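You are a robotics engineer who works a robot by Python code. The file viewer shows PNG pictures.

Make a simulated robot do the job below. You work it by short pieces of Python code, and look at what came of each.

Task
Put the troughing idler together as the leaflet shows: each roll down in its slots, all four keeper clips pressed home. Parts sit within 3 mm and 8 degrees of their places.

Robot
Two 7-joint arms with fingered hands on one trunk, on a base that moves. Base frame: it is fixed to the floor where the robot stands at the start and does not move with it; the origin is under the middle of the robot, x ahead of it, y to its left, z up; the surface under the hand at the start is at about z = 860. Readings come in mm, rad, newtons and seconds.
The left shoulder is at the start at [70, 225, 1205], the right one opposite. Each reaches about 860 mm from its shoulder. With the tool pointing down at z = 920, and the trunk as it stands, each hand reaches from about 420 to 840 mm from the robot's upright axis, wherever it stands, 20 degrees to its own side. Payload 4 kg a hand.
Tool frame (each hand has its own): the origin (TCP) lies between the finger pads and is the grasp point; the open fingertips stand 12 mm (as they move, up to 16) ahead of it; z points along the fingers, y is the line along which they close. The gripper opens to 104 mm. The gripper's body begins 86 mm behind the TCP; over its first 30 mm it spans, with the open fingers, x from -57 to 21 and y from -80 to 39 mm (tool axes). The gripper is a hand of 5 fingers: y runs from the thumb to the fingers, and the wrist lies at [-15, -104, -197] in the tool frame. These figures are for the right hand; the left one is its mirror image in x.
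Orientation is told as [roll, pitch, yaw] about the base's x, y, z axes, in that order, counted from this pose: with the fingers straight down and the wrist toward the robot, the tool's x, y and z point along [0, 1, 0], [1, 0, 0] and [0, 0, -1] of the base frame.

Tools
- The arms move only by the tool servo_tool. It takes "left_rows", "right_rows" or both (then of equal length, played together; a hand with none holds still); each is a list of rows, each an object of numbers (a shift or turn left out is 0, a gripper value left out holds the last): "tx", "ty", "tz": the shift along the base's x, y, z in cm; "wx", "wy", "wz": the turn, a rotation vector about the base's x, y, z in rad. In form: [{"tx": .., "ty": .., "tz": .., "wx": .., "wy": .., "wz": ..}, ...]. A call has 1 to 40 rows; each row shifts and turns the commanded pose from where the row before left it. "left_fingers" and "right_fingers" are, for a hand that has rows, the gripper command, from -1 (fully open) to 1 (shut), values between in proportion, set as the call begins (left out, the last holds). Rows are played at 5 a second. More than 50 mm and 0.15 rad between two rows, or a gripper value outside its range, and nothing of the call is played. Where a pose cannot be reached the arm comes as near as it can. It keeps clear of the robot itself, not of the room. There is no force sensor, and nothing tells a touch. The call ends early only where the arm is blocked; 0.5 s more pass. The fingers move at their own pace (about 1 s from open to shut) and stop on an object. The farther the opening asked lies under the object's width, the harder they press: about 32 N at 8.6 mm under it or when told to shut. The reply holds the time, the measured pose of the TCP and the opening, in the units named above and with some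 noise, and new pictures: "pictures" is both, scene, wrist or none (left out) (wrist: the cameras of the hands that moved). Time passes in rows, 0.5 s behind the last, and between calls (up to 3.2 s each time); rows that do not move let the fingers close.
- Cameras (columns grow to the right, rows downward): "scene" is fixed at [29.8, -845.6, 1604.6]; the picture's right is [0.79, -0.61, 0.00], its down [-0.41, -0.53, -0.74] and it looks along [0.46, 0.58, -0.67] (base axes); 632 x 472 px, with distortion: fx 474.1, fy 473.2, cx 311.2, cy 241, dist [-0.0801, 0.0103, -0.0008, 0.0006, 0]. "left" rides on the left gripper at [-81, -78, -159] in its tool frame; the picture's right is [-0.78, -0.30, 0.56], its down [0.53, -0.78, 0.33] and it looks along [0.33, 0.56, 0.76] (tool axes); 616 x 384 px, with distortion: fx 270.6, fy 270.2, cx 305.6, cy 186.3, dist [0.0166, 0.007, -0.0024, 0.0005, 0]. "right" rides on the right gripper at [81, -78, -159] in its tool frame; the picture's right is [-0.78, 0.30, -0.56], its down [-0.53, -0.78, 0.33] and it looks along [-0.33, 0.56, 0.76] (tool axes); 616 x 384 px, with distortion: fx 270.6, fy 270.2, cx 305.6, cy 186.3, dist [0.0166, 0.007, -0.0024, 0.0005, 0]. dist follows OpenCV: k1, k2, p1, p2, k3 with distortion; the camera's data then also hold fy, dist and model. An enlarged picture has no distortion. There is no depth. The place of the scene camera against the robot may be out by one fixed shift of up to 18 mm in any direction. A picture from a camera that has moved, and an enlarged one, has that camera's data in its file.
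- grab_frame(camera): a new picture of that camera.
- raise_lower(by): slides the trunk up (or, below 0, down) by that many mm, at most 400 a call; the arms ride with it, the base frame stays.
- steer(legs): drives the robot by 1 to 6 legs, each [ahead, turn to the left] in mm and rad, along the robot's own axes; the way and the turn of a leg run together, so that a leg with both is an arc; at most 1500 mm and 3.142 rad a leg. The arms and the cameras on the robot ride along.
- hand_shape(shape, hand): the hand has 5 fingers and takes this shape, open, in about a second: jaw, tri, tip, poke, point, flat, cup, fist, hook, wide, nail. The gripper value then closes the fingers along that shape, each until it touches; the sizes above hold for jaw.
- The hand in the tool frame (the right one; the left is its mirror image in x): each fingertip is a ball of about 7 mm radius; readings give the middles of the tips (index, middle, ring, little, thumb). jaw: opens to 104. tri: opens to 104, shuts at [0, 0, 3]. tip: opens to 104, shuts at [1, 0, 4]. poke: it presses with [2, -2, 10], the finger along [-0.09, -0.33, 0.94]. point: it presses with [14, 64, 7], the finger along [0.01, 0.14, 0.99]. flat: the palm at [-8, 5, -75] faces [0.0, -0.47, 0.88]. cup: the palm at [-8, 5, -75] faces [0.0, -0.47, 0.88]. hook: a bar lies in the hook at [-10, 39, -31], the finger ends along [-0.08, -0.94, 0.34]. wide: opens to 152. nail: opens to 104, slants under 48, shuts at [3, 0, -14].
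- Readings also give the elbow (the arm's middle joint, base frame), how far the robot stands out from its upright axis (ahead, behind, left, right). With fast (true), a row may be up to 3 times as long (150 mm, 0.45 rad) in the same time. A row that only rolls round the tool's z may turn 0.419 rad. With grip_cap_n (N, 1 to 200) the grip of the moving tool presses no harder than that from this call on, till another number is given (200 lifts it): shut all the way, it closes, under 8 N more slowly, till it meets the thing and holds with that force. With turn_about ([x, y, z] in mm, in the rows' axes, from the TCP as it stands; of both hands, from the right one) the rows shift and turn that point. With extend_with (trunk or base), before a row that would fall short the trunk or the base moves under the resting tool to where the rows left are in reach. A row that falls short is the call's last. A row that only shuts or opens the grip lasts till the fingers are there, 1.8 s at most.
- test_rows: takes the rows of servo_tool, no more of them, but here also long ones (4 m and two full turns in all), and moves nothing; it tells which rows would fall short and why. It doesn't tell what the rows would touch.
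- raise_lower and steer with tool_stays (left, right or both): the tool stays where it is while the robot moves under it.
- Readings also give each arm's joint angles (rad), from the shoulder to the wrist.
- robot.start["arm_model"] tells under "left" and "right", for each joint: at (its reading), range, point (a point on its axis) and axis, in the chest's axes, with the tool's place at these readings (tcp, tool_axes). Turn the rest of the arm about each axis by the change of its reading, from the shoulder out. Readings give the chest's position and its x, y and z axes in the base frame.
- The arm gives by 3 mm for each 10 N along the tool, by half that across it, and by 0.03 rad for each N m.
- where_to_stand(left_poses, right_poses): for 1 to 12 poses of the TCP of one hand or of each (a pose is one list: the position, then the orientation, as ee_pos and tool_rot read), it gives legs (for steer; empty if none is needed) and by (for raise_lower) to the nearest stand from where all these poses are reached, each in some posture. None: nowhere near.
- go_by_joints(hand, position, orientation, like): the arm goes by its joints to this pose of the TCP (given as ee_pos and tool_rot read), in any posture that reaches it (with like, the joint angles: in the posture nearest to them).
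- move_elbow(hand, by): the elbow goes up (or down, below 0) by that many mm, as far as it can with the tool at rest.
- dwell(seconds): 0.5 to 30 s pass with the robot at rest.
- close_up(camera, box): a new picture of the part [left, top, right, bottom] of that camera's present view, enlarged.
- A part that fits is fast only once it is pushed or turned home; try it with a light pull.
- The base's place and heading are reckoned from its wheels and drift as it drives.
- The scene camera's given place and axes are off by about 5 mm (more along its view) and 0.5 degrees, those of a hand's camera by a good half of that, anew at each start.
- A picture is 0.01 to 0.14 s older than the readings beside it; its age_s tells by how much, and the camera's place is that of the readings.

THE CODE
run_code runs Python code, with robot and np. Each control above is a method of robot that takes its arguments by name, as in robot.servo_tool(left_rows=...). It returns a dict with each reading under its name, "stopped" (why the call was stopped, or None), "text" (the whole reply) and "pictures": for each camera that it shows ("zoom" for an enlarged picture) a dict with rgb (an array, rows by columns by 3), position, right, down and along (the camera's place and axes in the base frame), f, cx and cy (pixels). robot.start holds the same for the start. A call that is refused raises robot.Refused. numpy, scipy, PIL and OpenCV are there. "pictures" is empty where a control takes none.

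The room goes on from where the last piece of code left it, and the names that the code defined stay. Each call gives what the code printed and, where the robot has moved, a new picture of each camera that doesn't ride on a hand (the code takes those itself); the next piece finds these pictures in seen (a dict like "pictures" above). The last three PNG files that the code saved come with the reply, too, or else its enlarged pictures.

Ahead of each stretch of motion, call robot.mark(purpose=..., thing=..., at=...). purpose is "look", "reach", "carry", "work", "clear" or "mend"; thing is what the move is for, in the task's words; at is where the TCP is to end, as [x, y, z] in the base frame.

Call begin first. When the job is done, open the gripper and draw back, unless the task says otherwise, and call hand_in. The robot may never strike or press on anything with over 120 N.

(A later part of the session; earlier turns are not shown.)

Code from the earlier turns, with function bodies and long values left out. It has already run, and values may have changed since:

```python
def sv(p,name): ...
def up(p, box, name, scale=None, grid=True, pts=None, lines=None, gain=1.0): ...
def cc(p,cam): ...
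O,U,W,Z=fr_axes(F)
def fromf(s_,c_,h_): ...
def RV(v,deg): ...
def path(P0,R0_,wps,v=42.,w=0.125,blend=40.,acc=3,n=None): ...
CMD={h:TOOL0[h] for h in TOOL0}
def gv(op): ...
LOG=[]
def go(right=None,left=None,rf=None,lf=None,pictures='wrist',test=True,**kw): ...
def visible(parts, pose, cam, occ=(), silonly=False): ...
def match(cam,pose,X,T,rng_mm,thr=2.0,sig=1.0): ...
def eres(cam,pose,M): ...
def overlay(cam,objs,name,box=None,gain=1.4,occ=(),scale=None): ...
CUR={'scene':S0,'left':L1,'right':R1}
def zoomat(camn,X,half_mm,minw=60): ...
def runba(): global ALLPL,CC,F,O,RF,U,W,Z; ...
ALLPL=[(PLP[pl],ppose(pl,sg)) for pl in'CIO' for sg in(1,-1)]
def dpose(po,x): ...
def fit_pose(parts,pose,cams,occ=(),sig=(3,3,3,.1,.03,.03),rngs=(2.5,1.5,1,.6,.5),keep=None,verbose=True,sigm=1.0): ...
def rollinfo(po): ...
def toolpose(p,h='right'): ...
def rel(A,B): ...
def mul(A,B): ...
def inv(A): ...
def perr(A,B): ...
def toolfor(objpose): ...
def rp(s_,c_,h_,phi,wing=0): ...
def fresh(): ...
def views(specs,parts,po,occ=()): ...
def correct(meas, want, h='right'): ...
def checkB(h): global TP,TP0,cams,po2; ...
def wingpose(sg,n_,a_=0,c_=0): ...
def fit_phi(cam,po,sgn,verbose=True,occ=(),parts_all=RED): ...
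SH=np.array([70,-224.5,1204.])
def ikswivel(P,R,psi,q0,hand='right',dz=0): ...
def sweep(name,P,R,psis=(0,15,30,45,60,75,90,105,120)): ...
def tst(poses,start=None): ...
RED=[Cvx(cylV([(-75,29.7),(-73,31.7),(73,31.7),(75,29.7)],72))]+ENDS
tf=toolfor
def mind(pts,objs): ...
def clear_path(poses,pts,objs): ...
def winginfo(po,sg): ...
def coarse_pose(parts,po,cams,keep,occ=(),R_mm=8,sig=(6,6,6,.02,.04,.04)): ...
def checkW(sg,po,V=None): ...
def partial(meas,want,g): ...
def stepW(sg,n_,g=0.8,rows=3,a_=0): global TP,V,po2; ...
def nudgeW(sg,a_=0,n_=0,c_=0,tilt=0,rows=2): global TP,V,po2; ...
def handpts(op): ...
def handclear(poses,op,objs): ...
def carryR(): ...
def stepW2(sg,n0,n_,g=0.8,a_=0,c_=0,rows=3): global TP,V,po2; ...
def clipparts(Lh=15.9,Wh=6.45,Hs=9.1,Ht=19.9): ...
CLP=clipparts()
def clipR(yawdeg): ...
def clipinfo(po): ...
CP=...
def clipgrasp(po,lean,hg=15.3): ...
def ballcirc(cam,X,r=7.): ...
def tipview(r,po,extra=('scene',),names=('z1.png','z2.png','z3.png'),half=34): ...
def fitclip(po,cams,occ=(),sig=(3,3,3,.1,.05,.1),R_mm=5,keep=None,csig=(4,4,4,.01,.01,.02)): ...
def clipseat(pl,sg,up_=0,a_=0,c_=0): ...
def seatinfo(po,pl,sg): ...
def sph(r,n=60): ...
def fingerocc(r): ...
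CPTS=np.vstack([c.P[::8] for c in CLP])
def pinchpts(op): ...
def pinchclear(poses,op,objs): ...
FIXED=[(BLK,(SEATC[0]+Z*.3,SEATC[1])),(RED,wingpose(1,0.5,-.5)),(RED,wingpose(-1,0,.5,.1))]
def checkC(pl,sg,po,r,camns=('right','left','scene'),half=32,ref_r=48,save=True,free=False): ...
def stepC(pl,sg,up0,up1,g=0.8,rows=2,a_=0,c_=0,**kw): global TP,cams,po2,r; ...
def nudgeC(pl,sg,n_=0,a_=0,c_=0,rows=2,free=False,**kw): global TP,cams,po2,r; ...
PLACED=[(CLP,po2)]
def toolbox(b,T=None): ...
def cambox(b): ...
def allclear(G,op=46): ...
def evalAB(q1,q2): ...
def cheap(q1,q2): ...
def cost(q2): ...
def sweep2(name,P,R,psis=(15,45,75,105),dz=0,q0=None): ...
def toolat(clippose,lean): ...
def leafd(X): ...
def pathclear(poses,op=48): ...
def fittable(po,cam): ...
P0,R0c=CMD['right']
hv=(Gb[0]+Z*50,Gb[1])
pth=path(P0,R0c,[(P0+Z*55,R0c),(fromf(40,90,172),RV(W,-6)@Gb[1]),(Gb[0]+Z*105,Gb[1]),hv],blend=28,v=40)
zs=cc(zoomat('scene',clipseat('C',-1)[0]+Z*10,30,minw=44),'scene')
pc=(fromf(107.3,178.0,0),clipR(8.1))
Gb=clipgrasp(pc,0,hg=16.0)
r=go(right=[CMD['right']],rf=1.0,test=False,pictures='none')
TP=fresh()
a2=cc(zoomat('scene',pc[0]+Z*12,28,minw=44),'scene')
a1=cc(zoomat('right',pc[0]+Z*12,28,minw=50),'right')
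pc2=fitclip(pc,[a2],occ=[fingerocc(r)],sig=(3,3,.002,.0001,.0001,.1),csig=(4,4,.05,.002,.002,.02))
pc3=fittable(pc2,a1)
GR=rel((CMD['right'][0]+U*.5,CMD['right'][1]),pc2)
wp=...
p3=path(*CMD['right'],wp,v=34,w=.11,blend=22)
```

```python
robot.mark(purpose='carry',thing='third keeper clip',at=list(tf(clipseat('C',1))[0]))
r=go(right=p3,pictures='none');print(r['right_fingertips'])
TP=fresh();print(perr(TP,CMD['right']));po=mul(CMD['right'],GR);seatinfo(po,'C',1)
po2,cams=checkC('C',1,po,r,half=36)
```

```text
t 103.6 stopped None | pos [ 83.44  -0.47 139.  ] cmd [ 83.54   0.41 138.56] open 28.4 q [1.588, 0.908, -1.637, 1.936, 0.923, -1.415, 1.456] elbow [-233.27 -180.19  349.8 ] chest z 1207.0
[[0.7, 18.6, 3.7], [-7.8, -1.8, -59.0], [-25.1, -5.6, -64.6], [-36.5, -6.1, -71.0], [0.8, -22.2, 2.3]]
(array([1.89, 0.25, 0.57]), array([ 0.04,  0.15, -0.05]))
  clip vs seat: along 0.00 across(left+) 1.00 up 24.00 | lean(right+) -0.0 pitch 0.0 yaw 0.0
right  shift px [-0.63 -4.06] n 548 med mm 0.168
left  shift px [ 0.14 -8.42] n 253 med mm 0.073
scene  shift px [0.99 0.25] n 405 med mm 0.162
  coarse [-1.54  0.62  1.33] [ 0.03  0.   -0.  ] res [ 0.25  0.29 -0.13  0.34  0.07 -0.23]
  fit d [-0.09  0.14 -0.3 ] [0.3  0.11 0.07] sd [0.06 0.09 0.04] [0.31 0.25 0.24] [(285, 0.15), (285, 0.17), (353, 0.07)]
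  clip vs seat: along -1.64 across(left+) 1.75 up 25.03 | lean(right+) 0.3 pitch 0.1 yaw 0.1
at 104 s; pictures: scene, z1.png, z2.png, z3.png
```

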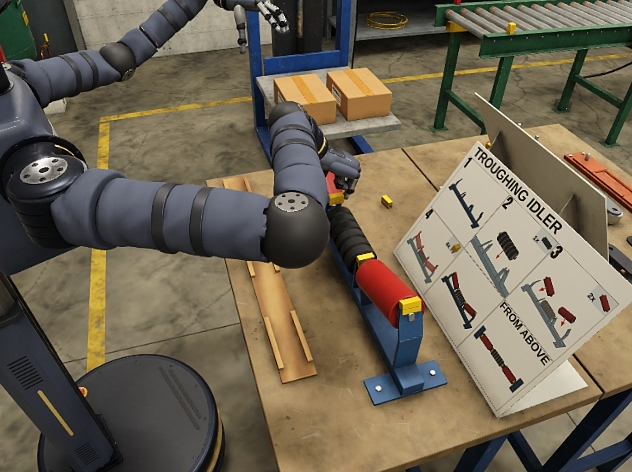

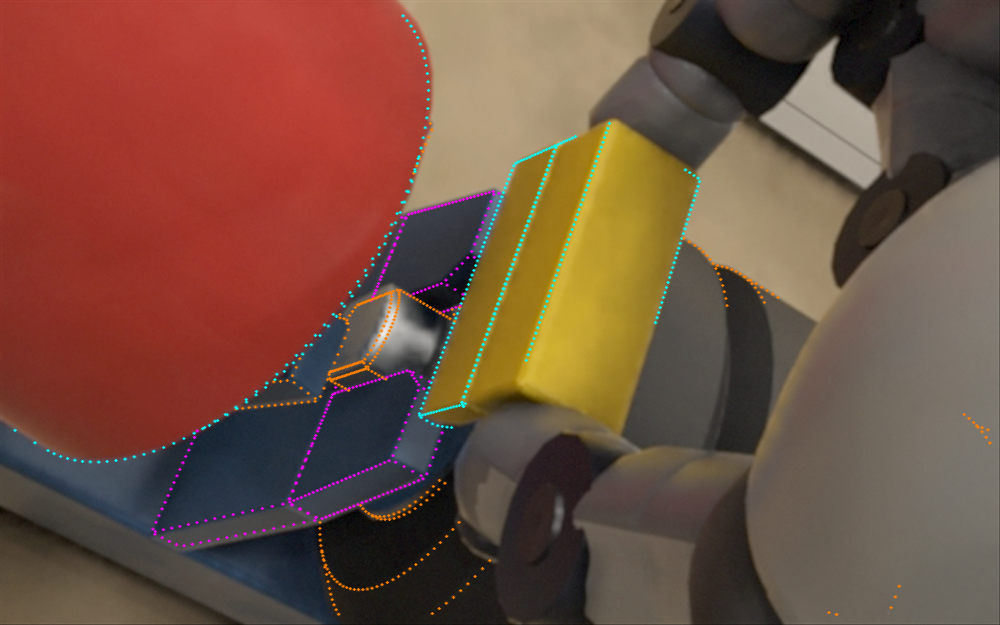

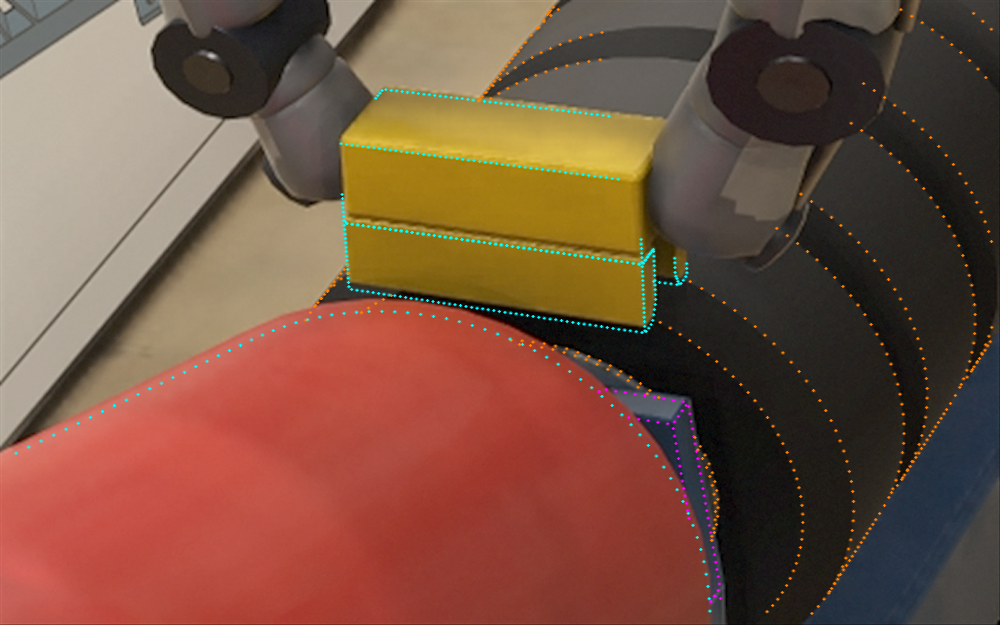

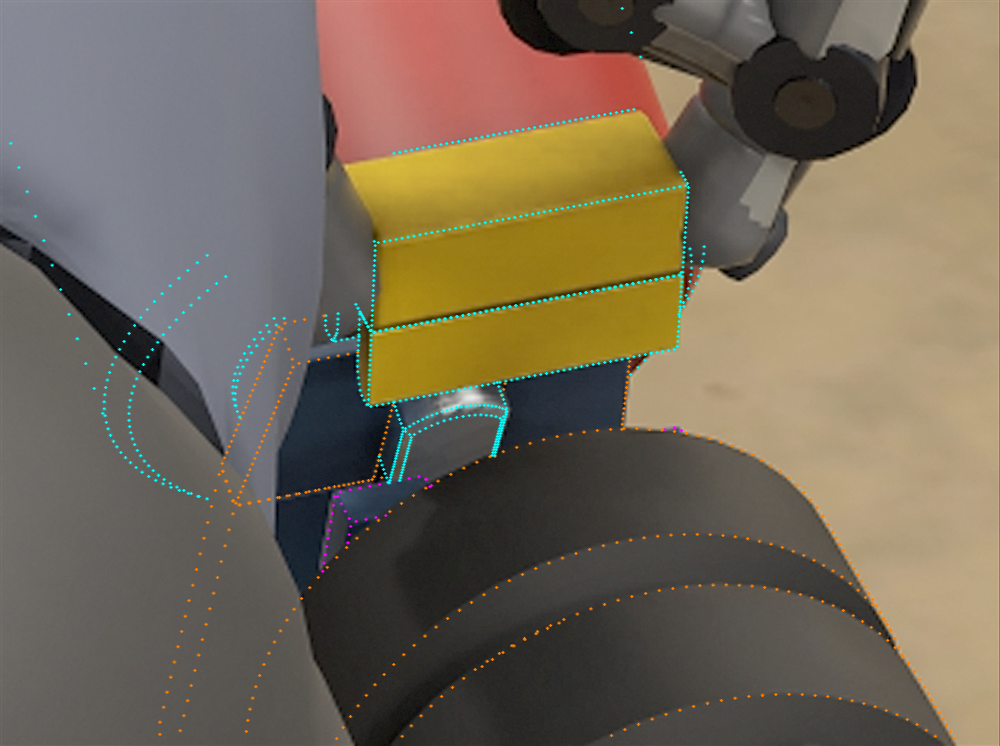

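```python
Pw,Rw=wingpose(1,0.75,-.5);FIXED[1]=(RED,(Pw,RV(W,-0.5)@Rw))
stepC('C',1,21,11.3,g=0.6,rows=3,a_=0.1)
```

```text
t 104.7 stopped None | pos [ 81.71   2.32 124.2 ] cmd [ 81.95   2.02 124.84] open 28.4 q [1.592, 0.906, -1.677, 1.927, 0.904, -1.388, 1.47] elbow [-230.27 -177.05  349.8 ] chest z 1204.9
(array([ 0.69,  0.01, -0.3 ]), array([-0.02, -0.1 , -0.02])) [0.7, 18.6, 3.7] [0.8, -22.2, 2.3]
  clip vs seat: along -0.21 across(left+) -1.18 up 10.44 | lean(right+) -0.1 pitch -0.0 yaw 0.1
right  shift px [-4.27  2.16] n 471 med mm 0.174
left  shift px [  1.04 -10.16] n 265 med mm 0.127
scene  shift px [-1.04 -0.92] n 290 med mm 0.062
  coarse [ 1.32 -0.15  0.32] [0.01 0.04 0.09] res [ 0.22 -0.02  0.07  0.24 -0.02 -0.1 ]
  fit d [ 0.15  0.12 -0.04] [ 0.1  -0.55  0.29] sd [0.07 0.08 0.05] [0.31 0.28 0.24] [(285, 0.12), (199, 0.13), (281, 0.1)]
  clip vs seat: along 1.26 across(left+) -1.21 up 10.71 | lean(right+) -0.0 pitch -0.5 yaw 0.4
at 105 s; pictures: scene, z1.png, z2.png, z3.png
```

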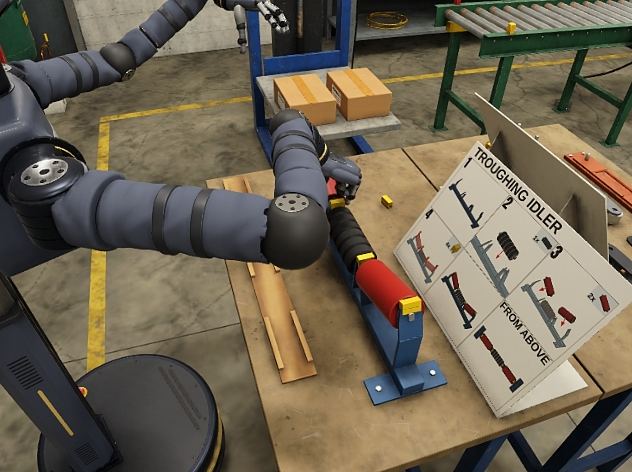

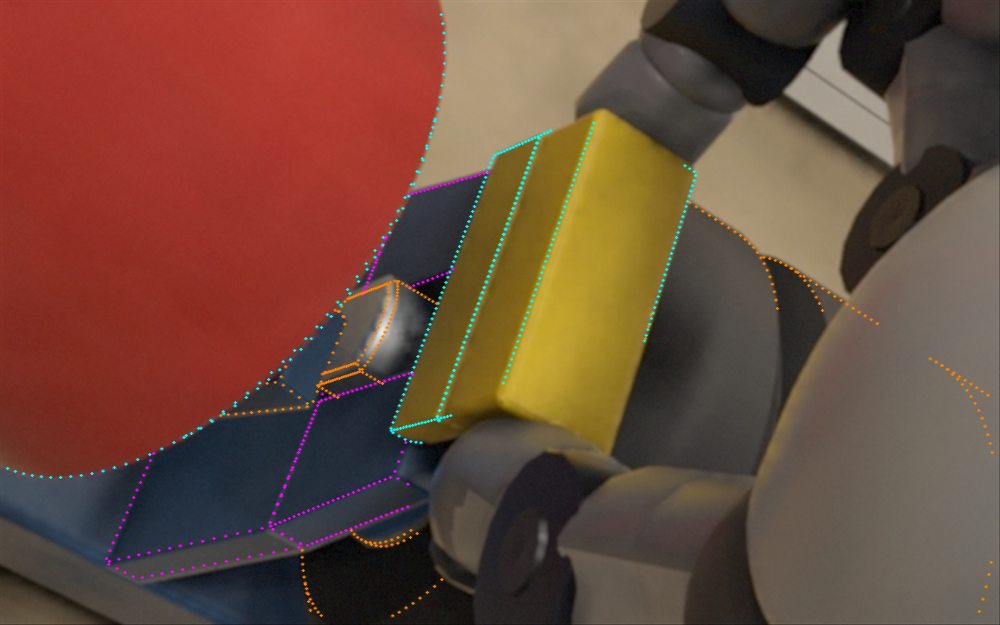

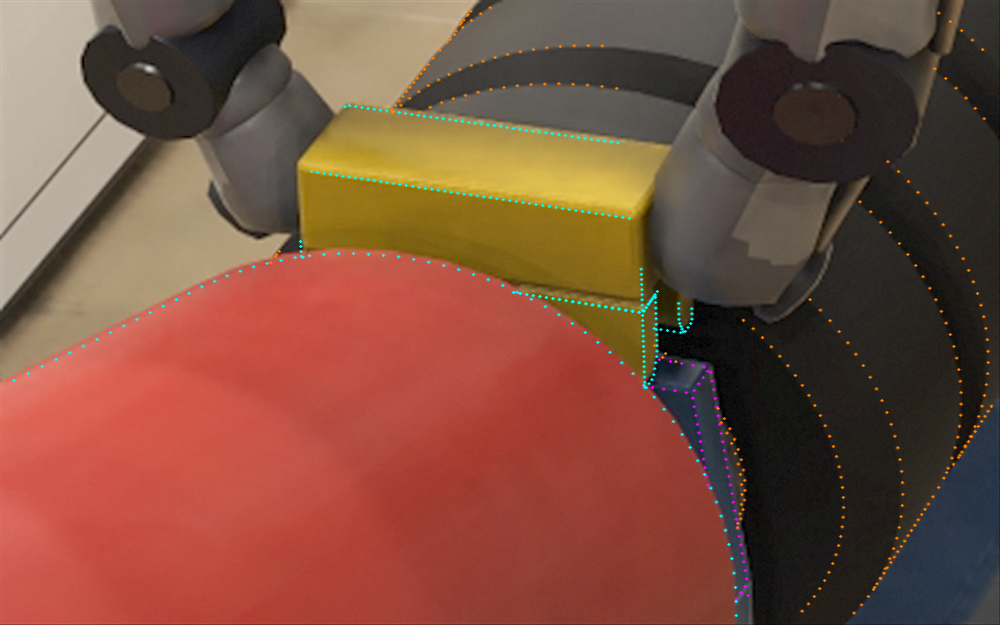

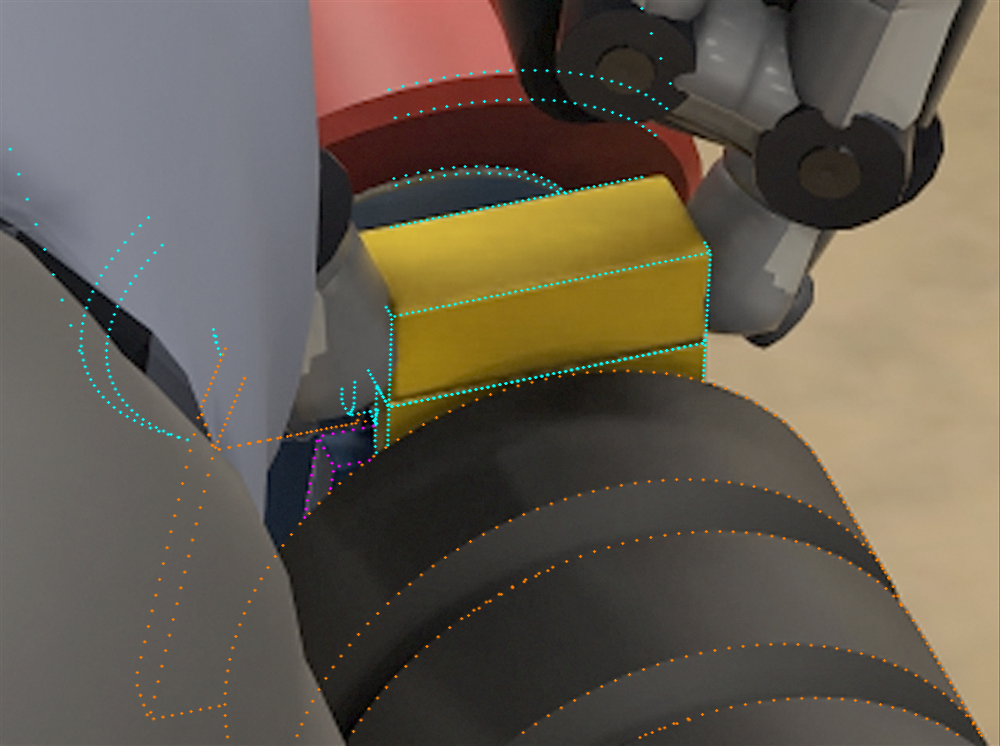

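```python
def fitclip(po,cams,occ=(),sig=(3,3,3,.1,.05,.1),R_mm=5,keep=None,csig=(4,4,4,.01,.01,.02)):
    keep=keep or [None]*len(cams);c=[]
    for start in(coarse_pose(CLP,po,cams,keep,occ=occ,R_mm=R_mm,sig=csig),po,dpose(po,np.r_[1.5,0,0,0,0,0]),dpose(po,np.r_[-1.5,0,0,0,0,0])):
        p=fit_pose(CLP,start,cams,occ=occ,sig=sig,rngs=(1.5,1,.6,.5),keep=keep,verbose=False);sc=0;n=0
        for cam in cams:
            X,T=visible(CLP,p,cam,occ);M=match(cam,p,X,T,.5);sc+=np.exp(-(eres(cam,p,M)/.25)**2).sum();n+=len(X)
        c.append((sc/n,p))
    print('  scores',[round(x[0],2) for x in c]);return max(c,key=lambda x:x[0])[1]
robot.mark(purpose='work',thing='third keeper clip',at=list(tf(clipseat('C',1))[0]))
stepC('C',1,10.6,1.0,g=0.4,rows=4,a_=-0.2,c_=0.3)
```

```text
t 106.0 stopped None | pos [ 82.61   2.73 114.9 ] cmd [ 82.95   1.13 115.12] open 28.2 q [1.573, 0.899, -1.684, 1.925, 0.883, -1.379, 1.484] elbow [-230.61 -178.53  347.  ] chest z 1204.9
(array([ 1.4 ,  0.74, -0.54]), array([-0.27, -0.03,  0.16])) [0.7, 18.6, 3.7] [0.8, -22.2, 2.3]
  clip vs seat: along 1.11 across(left+) 0.53 up 0.75 | lean(right+) 0.1 pitch -0.6 yaw 0.4
right  shift px [-4.13  0.08] n 317 med mm 0.165
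left  shift px [ 5.64 -5.54] n 281 med mm 0.086
scene  shift px [-0.7  -0.97] n 350 med mm 0.097
  coarse [-0.77 -0.13  0.78] [0.04 0.01 0.05] res [ 0.28  0.12  0.04  0.38  0.1  -0.23]
  scores [np.float64(0.66), np.float64(0.68), np.float64(0.65), np.float64(0.68)]
  clip vs seat: along 0.33 across(left+) 0.48 up 1.18 | lean(right+) 0.1 pitch -0.2 yaw 0.3
at 106 s; pictures: scene, z1.png, z2.png, z3.png
```

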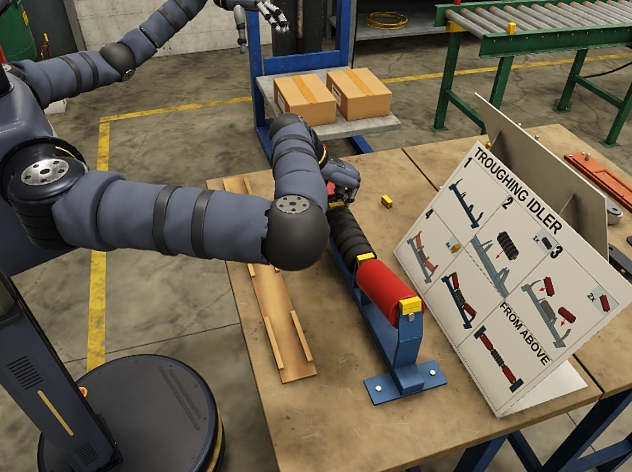

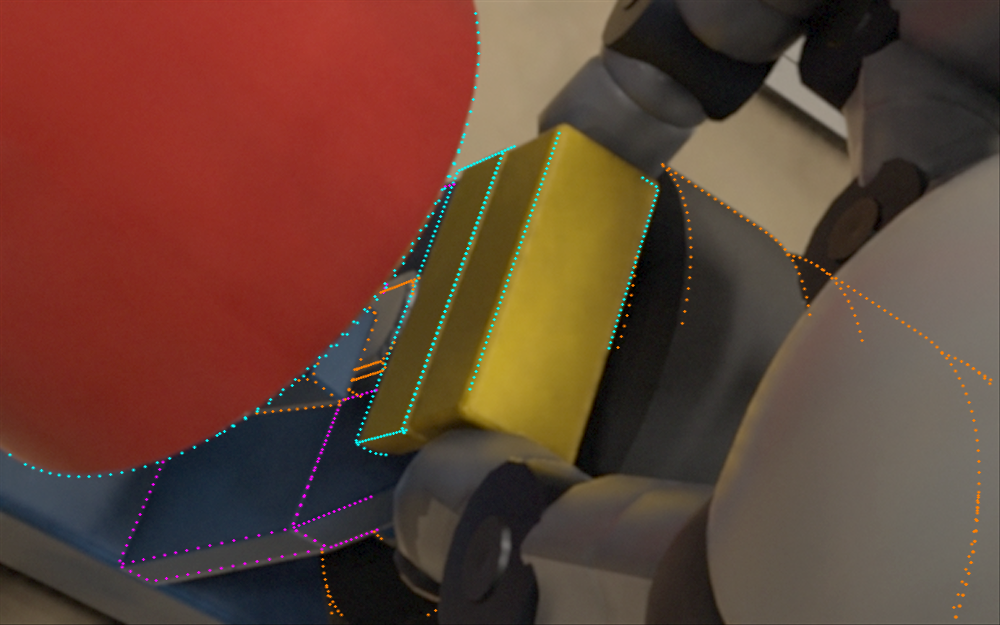

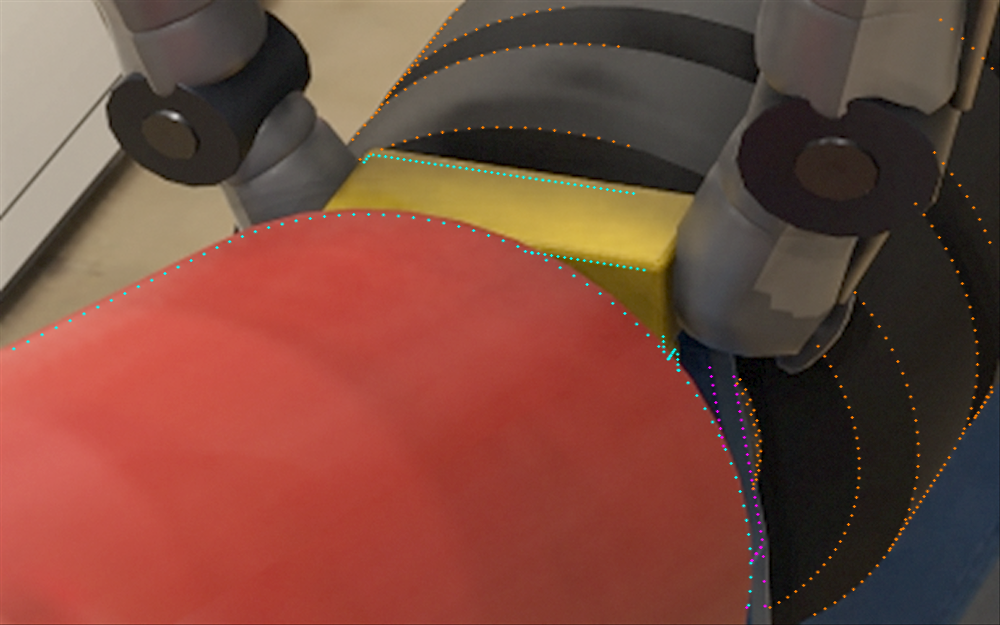

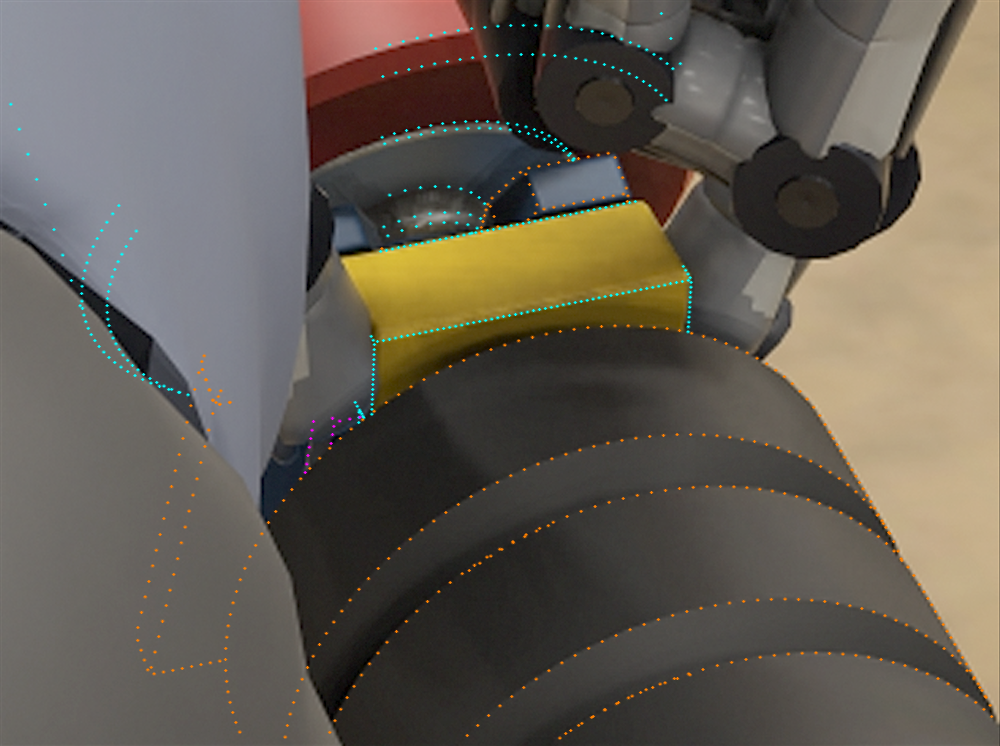

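```python
nudgeC('C',1,n_=-5.0,a_=-0.3)
import shutil;shutil.copy('z1.png','t1.png')
d,_=seatinfo(po2,'C',1)
if d[2]<0.8: nudgeC('C',1,n_=6.8)
```

```text
t 106.7 stopped None | pos [ 82.94   2.18 113.3 ] cmd [ 82.65   1.13 110.12] open 28.2 q [1.566, 0.901, -1.684, 1.925, 0.874, -1.374, 1.485] elbow [-231.66 -180.16  343.9 ] chest z 1204.7
(array([3.68, 0.11, 2.26]), array([-0.59,  0.14,  0.21])) [0.7, 18.6, 3.7] [0.8, -22.2, 2.3]
  tips vs seat [[ 19.86   3.99  14.06]
 [-20.95   3.94  15.14]]
right  shift px [-18.16  -4.35] n 307 med mm 0.133
left  shift px [  2.82 -12.72] n 260 med mm 0.085
scene  shift px [-0.85 -0.86] n 348 med mm 0.092
  coarse [-0.26 -0.57 -0.55] [0.01 0.02 0.1 ] res [ 0.23 -0.05  0.03  0.21 -0.06 -0.07]
  scores [np.float64(0.64), np.float64(0.64), np.float64(0.64), np.float64(0.64)]
  clip vs seat: along 0.39 across(left+) 0.06 up 0.50 | lean(right+) 0.5 pitch -0.4 yaw -0.1
  clip vs seat: along 0.39 across(left+) 0.06 up 0.50 | lean(right+) 0.5 pitch -0.4 yaw -0.1
t 107.3 stopped None | pos [ 82.9    1.23 114.5 ] cmd [ 82.65   1.13 116.92] open 27.5 q [1.571, 0.904, -1.679, 1.927, 0.887, -1.379, 1.478] elbow [-230.43 -180.31  342.  ] chest z 1204.3
(array([ 1.87,  0.02, -3.8 ]), array([-0.02, -0.08,  0.43])) [0.7, 18.6, 3.7] [0.8, -22.2, 2.3]
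  tips vs seat [[ 19.74   2.23  14.62]
 [-21.06   2.03  16.1 ]]
right  shift px [-13.81   2.32] n 323 med mm 0.124
left  shift px [ 9.05 -4.89] n 281 med mm 0.079
scene  shift px [-0.49 -0.76] n 359 med mm 0.108
  coarse [-0.36 -0.18 -0.31] [ 0.05 -0.03 -0.06] res [ 0.19  0.29 -0.19  0.23  0.   -0.18]
  scores [np.float64(0.68), np.float64(0.68), np.float64(0.68), np.float64(0.68)]
  clip vs seat: along 0.22 across(left+) 0.05 up -0.10 | lean(right+) 0.9 pitch -0.0 yaw 0.2
at 107 s; pictures: scene, z1.png, z2.png, z3.png
```

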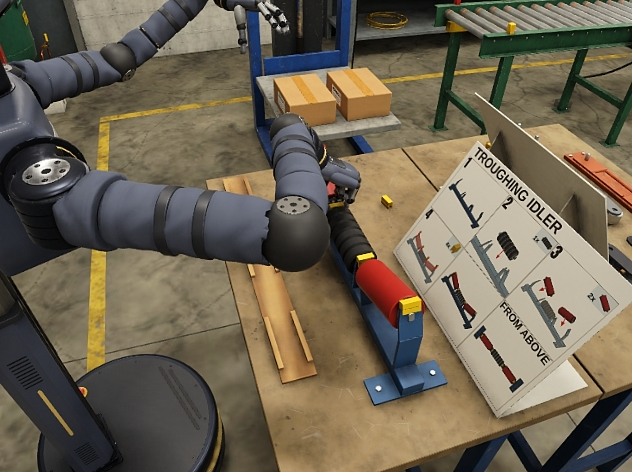

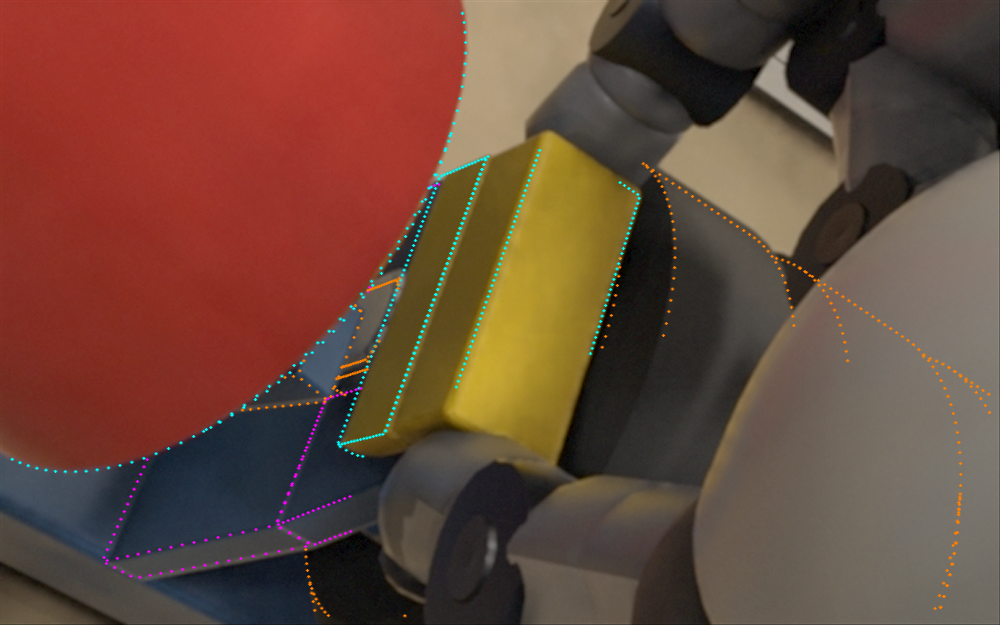

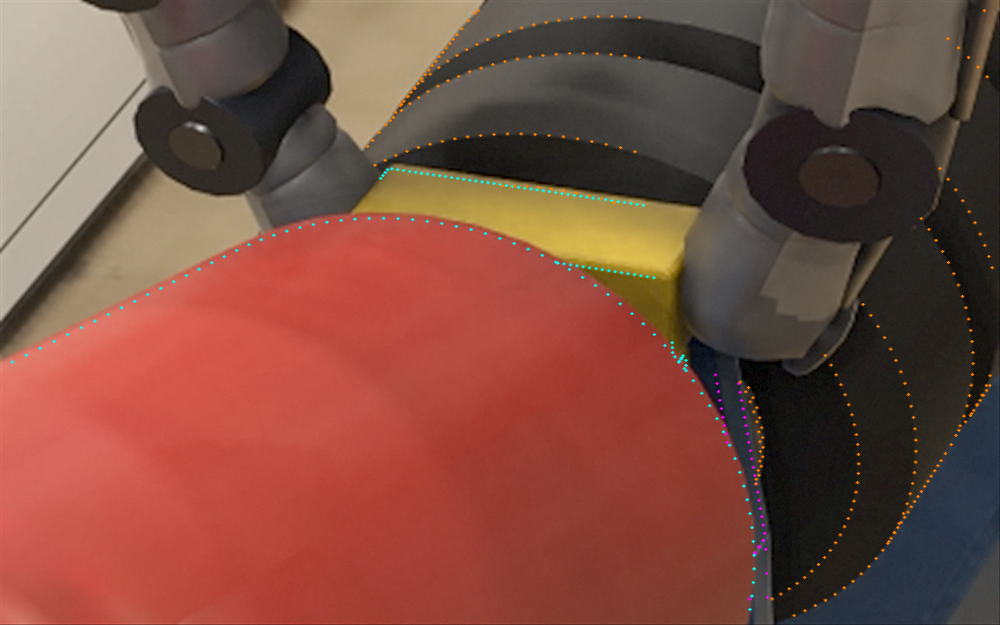

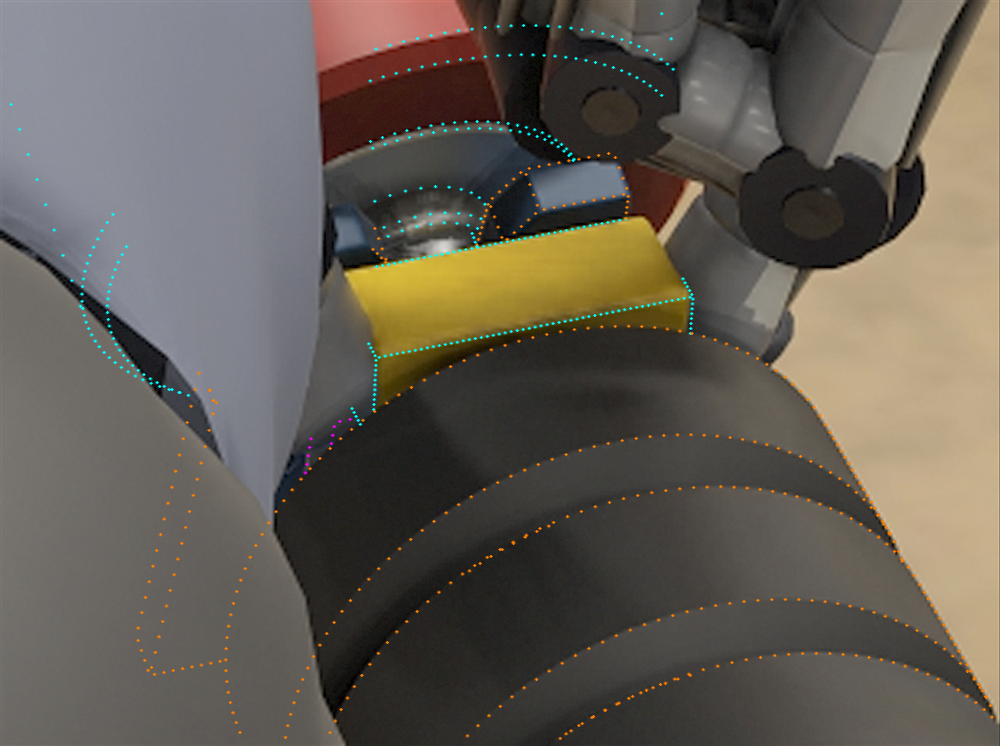

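```python
PLACED.append((CLP,clipseat('C',1,0.2)))
CP['a']=(fromf(181.6,173.7,0),clipR(99.5));PINCH=np.array([0.5,-0.5,3.8])
P0,R0c=CMD['right']
for lean in(22,24,26):
    Ga=clipgrasp(CP['a'],lean,hg=16.0);hv=(Ga[0]-Ga[1][:,2]*50,Ga[1])
    pth=path(P0,R0c,[(P0+Z*50,R0c),(fromf(135,95,165),RV(Z,-45)@RV(U,0)@clipgrasp(CP['a'],12)[1]),(Ga[0]-Ga[1][:,2]*95,Ga[1]),hv],blend=28,v=40,w=.13)
    print(lean,len(pth),round(np.linalg.norm(Ga[0]+Ga[1]@[-15,-104,-197]-SH)),tst(pth+path(*hv,[Ga],n=3)));pathclear(pth+[Ga])
```

```text
22 19 636 every row is in reach
[[140 149 153 149 147 145 139 135 133 134 130 124 121 119 120 122 120 119 118 118]
 [134 155 167 164 163 161 158 156 153 150 142 133 123 113 103  92  75  60  52  20]
 [126 146 155 151 147 144 142 141 141 141 135 127 121 115 105  94  77  64  67  73]
 [  6  26  35  31  29  30  34  39  39  53  55  62  66  71  73  72  79  88  94 109]]
24 19 630 every row is in reach
[[140 149 153 149 147 145 139 135 133 134 130 125 121 119 120 122 120 119 118 117]
 [134 155 167 164 163 160 158 155 153 150 141 131 121 110  99  87  70  54  46  16]
 [126 146 155 151 147 144 142 141 141 140 134 126 119 113 103  92  75  58  60  68]
 [  6  26  35  31  29  30  34  39  39  53  55  61  64  68  69  69  75  85  91 108]]
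26 19 624 every row is in reach
[[140 150 152 149 147 145 139 135 133 134 130 125 121 120 120 122 120 118 118 117]
 [134 155 167 164 162 160 158 155 153 149 140 130 119 107  95  82  64  48  40  10]
 [126 146 155 151 147 144 142 141 141 140 133 124 116 109 101  89  72  56  53  62]
 [  6  26  35  31  29  30  34  39  40  53  55  60  62  65  66  65  72  83  89 107]]
at 107 s; pictures: scene
```

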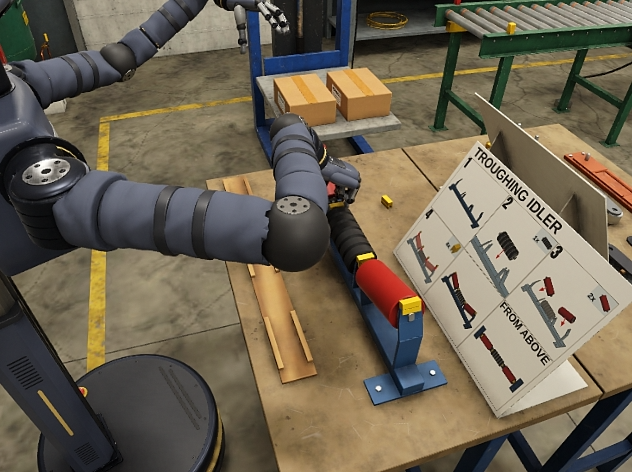

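```python
Ga=clipgrasp(CP['a'],25,hg=16.0);hv=(Ga[0]-Ga[1][:,2]*45,Ga[1])
pth=path(P0,R0c,[(P0+Z*50,R0c),(fromf(135,95,165),RV(Z,-45)@clipgrasp(CP['a'],12)[1]),(Ga[0]-Ga[1][:,2]*95,Ga[1]),hv],blend=28,v=40,w=.13)
robot.mark(purpose='clear',thing='third keeper clip',at=list(P0+Z*50))
r=go(right=[CMD['right']],rf=gv(48),test=False,pictures='none')
robot.mark(purpose='reach',thing='fourth keeper clip',at=list(Ga[0]))
r=go(right=pth,pictures='none')
TP=fresh();print(perr(TP,CMD['right']))
a1=cc(zoomat('right',CP['a'][0]+Z*10,30,minw=50),'right')
pc=fittable(CP['a'],a1);overlay(a1,[(CLP,pc)],'z1.png');sv(CUR['right'],'z2.png')
zl=cc(zoomat('left',TP[0]+TP[1]@[30,-40,-90],130),'left');up(zl,[0,0,616,384],'z3.png',gain=1.4,grid=False)
```

```text
t 108.8 stopped None | pos [ 81.95   1.27 118.4 ] cmd [ 82.65   1.13 116.92] open 48.4 q [1.573, 0.904, -1.677, 1.927, 0.887, -1.382, 1.477] elbow [-231.46 -178.53  347.9 ] chest z 1204.8
t 113.0 stopped None | pos [178.5  154.32  59.3 ] cmd [178.76 153.72  60.44] open 48.0 q [1.304, 0.504, -1.349, 0.817, 1.85, -0.869, -1.436] elbow [-108.87 -149.18  279.6 ] chest z 1209.7
(array([ 0.87,  1.95, -1.68]), array([0.15, 0.09, 0.2 ]))
  coarse [ 1.41 -3.89  0.  ] [0.   0.   0.01] res [-0.1  -0.02]
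  fit d [ 0.13 -0.32 -0.  ] [ 0.   -0.    0.53] sd [0.06 0.05 0.  ] [0.01 0.01 0.31] [(475, 0.08)]
  clip [183.81 177.6    0.  ] yaw 100.0 lean(left) -0.0 pitch -0.0
at 113 s; pictures: scene, z1.png, z2.png, z3.png
```

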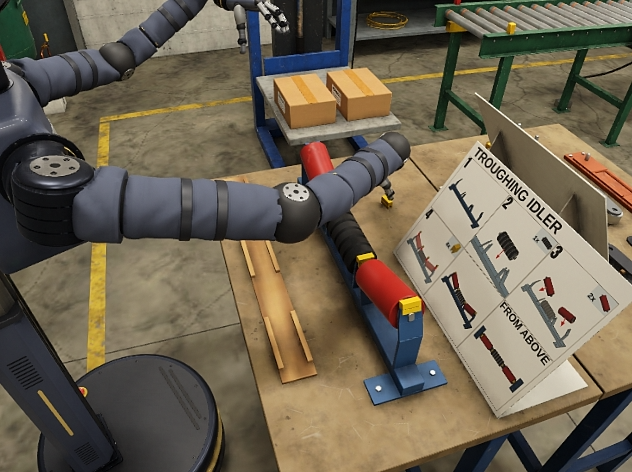

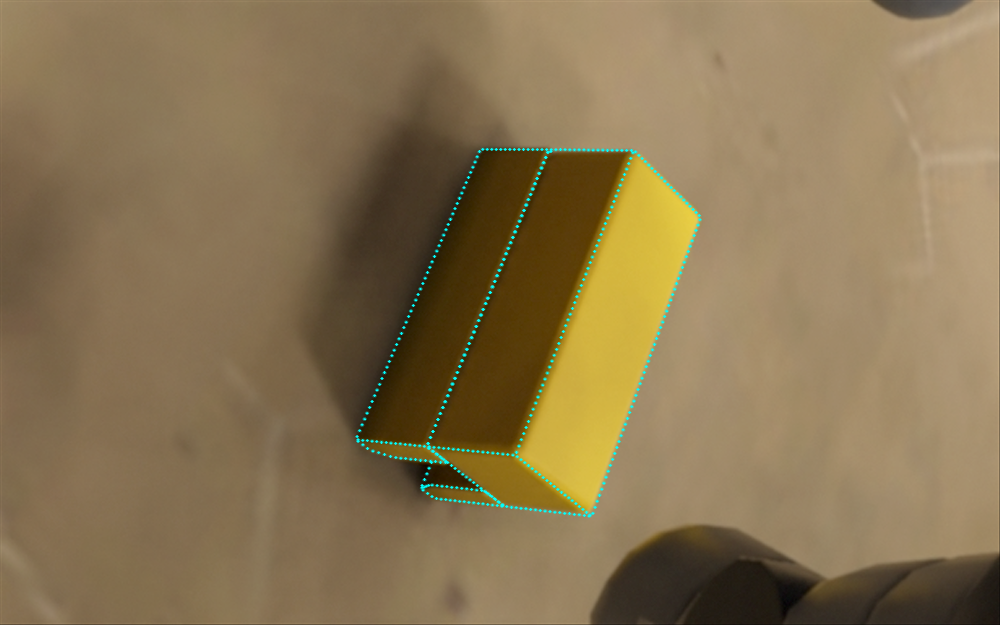

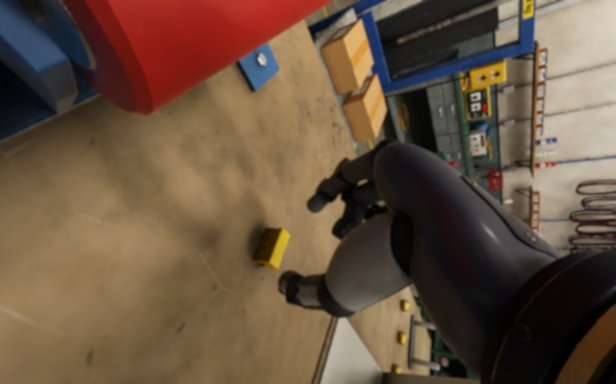

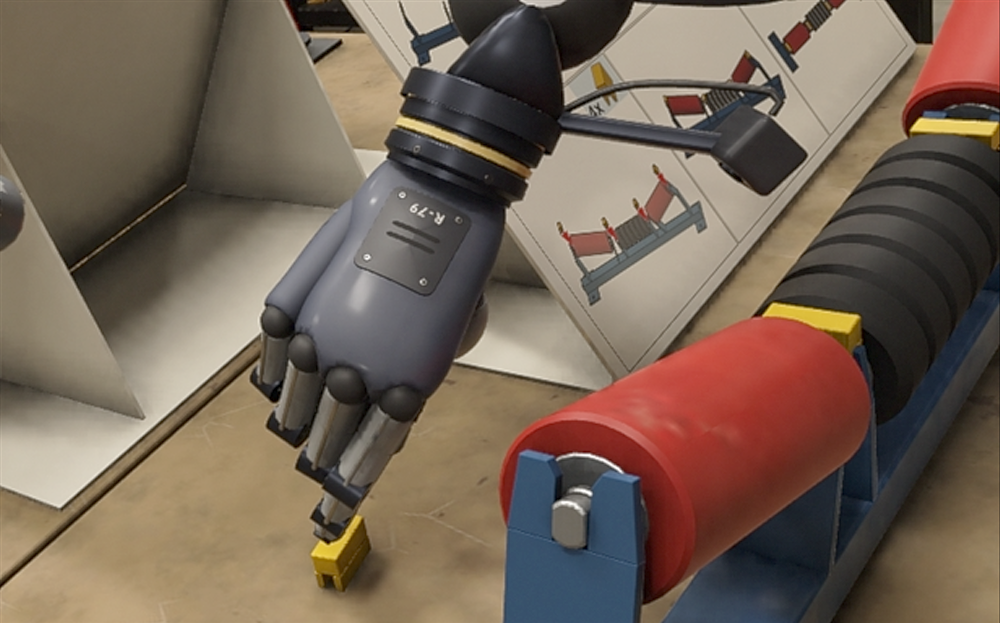

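```python
pc=(fromf(182.6,175.4,0),clipR(99.7))
Ga=clipgrasp(pc,25,hg=16.5)
r=go(right=path(*CMD['right'],[Ga],v=18,acc=2),pictures='none')
TP=fresh();print(perr(TP,CMD['right']))
zz=tipview(r,CP['a'],extra=('scene','left'))
```

```text
t 114.5 stopped None | pos [183.15 173.41  20.5 ] cmd [182.9  174.18  20.16] open 48.0 q [1.264, 0.34, -1.269, 0.482, 1.904, -0.902, -1.677] elbow [ -56.85 -152.7   265.7 ] chest z 1209.7
(array([-0.32,  0.47, -0.77]), array([ 0.23,  0.1 , -0.04]))
  tips in clip coords [[ 32.43  -3.55  16.34]
 [-31.18  -2.18  16.91]]
at 114 s; pictures: scene, z1.png, z2.png, z3.png
```

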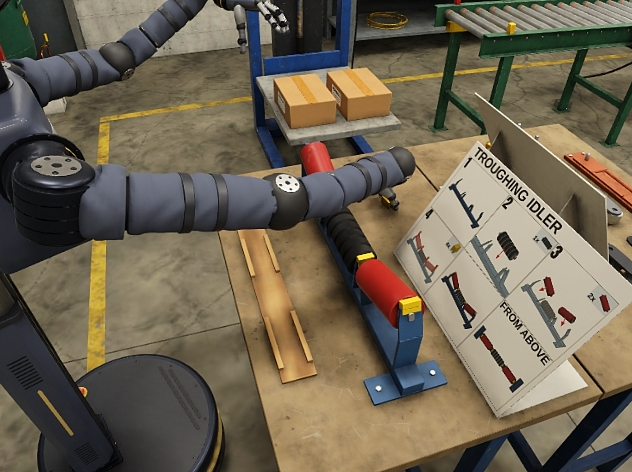

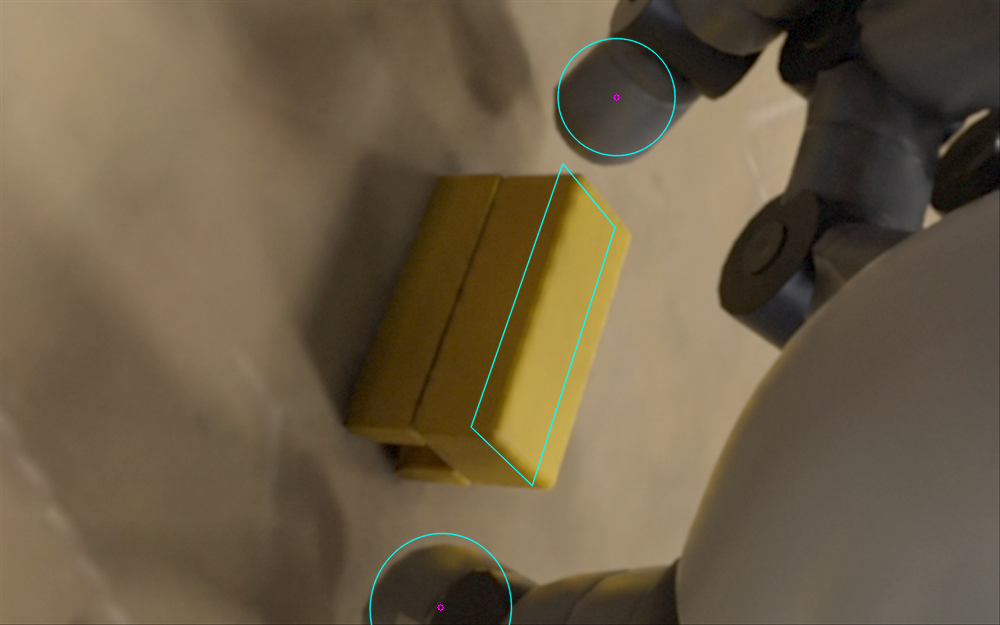

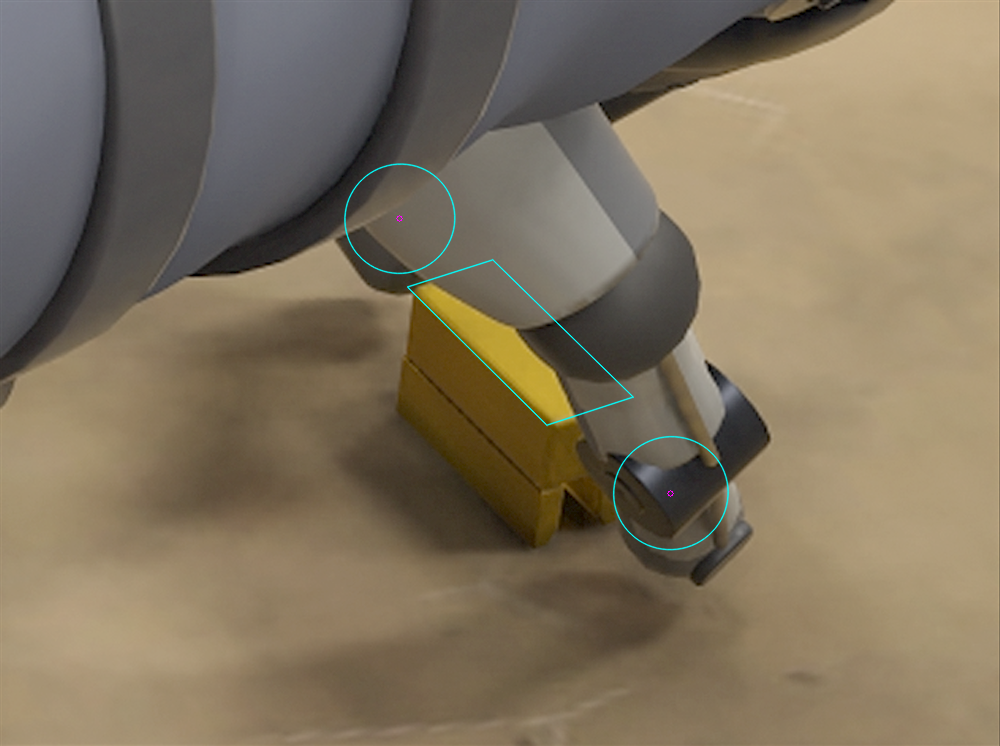

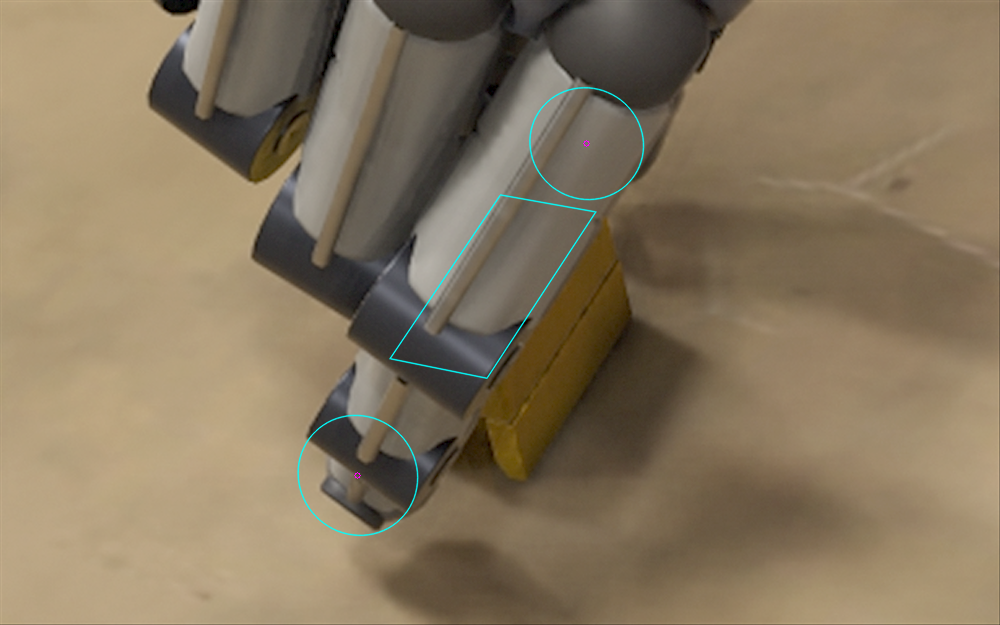

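```python
import inspect
TP=fresh()
print(perr(TP,CMD['right']))
r=LOG[-1]
zs=tipview(r,CP['a'],extra=('scene','left'),half=45)
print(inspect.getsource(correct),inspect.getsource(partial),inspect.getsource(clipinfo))
```

```text
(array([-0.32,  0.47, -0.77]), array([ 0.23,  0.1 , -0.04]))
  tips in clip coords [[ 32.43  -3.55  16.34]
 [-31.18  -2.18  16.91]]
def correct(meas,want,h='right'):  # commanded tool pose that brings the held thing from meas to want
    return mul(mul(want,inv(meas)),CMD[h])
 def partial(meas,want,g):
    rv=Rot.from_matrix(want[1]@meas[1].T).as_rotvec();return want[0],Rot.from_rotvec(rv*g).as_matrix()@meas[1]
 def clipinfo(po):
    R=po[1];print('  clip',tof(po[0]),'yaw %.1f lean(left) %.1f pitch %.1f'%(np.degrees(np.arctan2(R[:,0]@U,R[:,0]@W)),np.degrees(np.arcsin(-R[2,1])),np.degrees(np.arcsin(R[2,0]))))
at 114 s; pictures: z1.png, z2.png, z3.png
```

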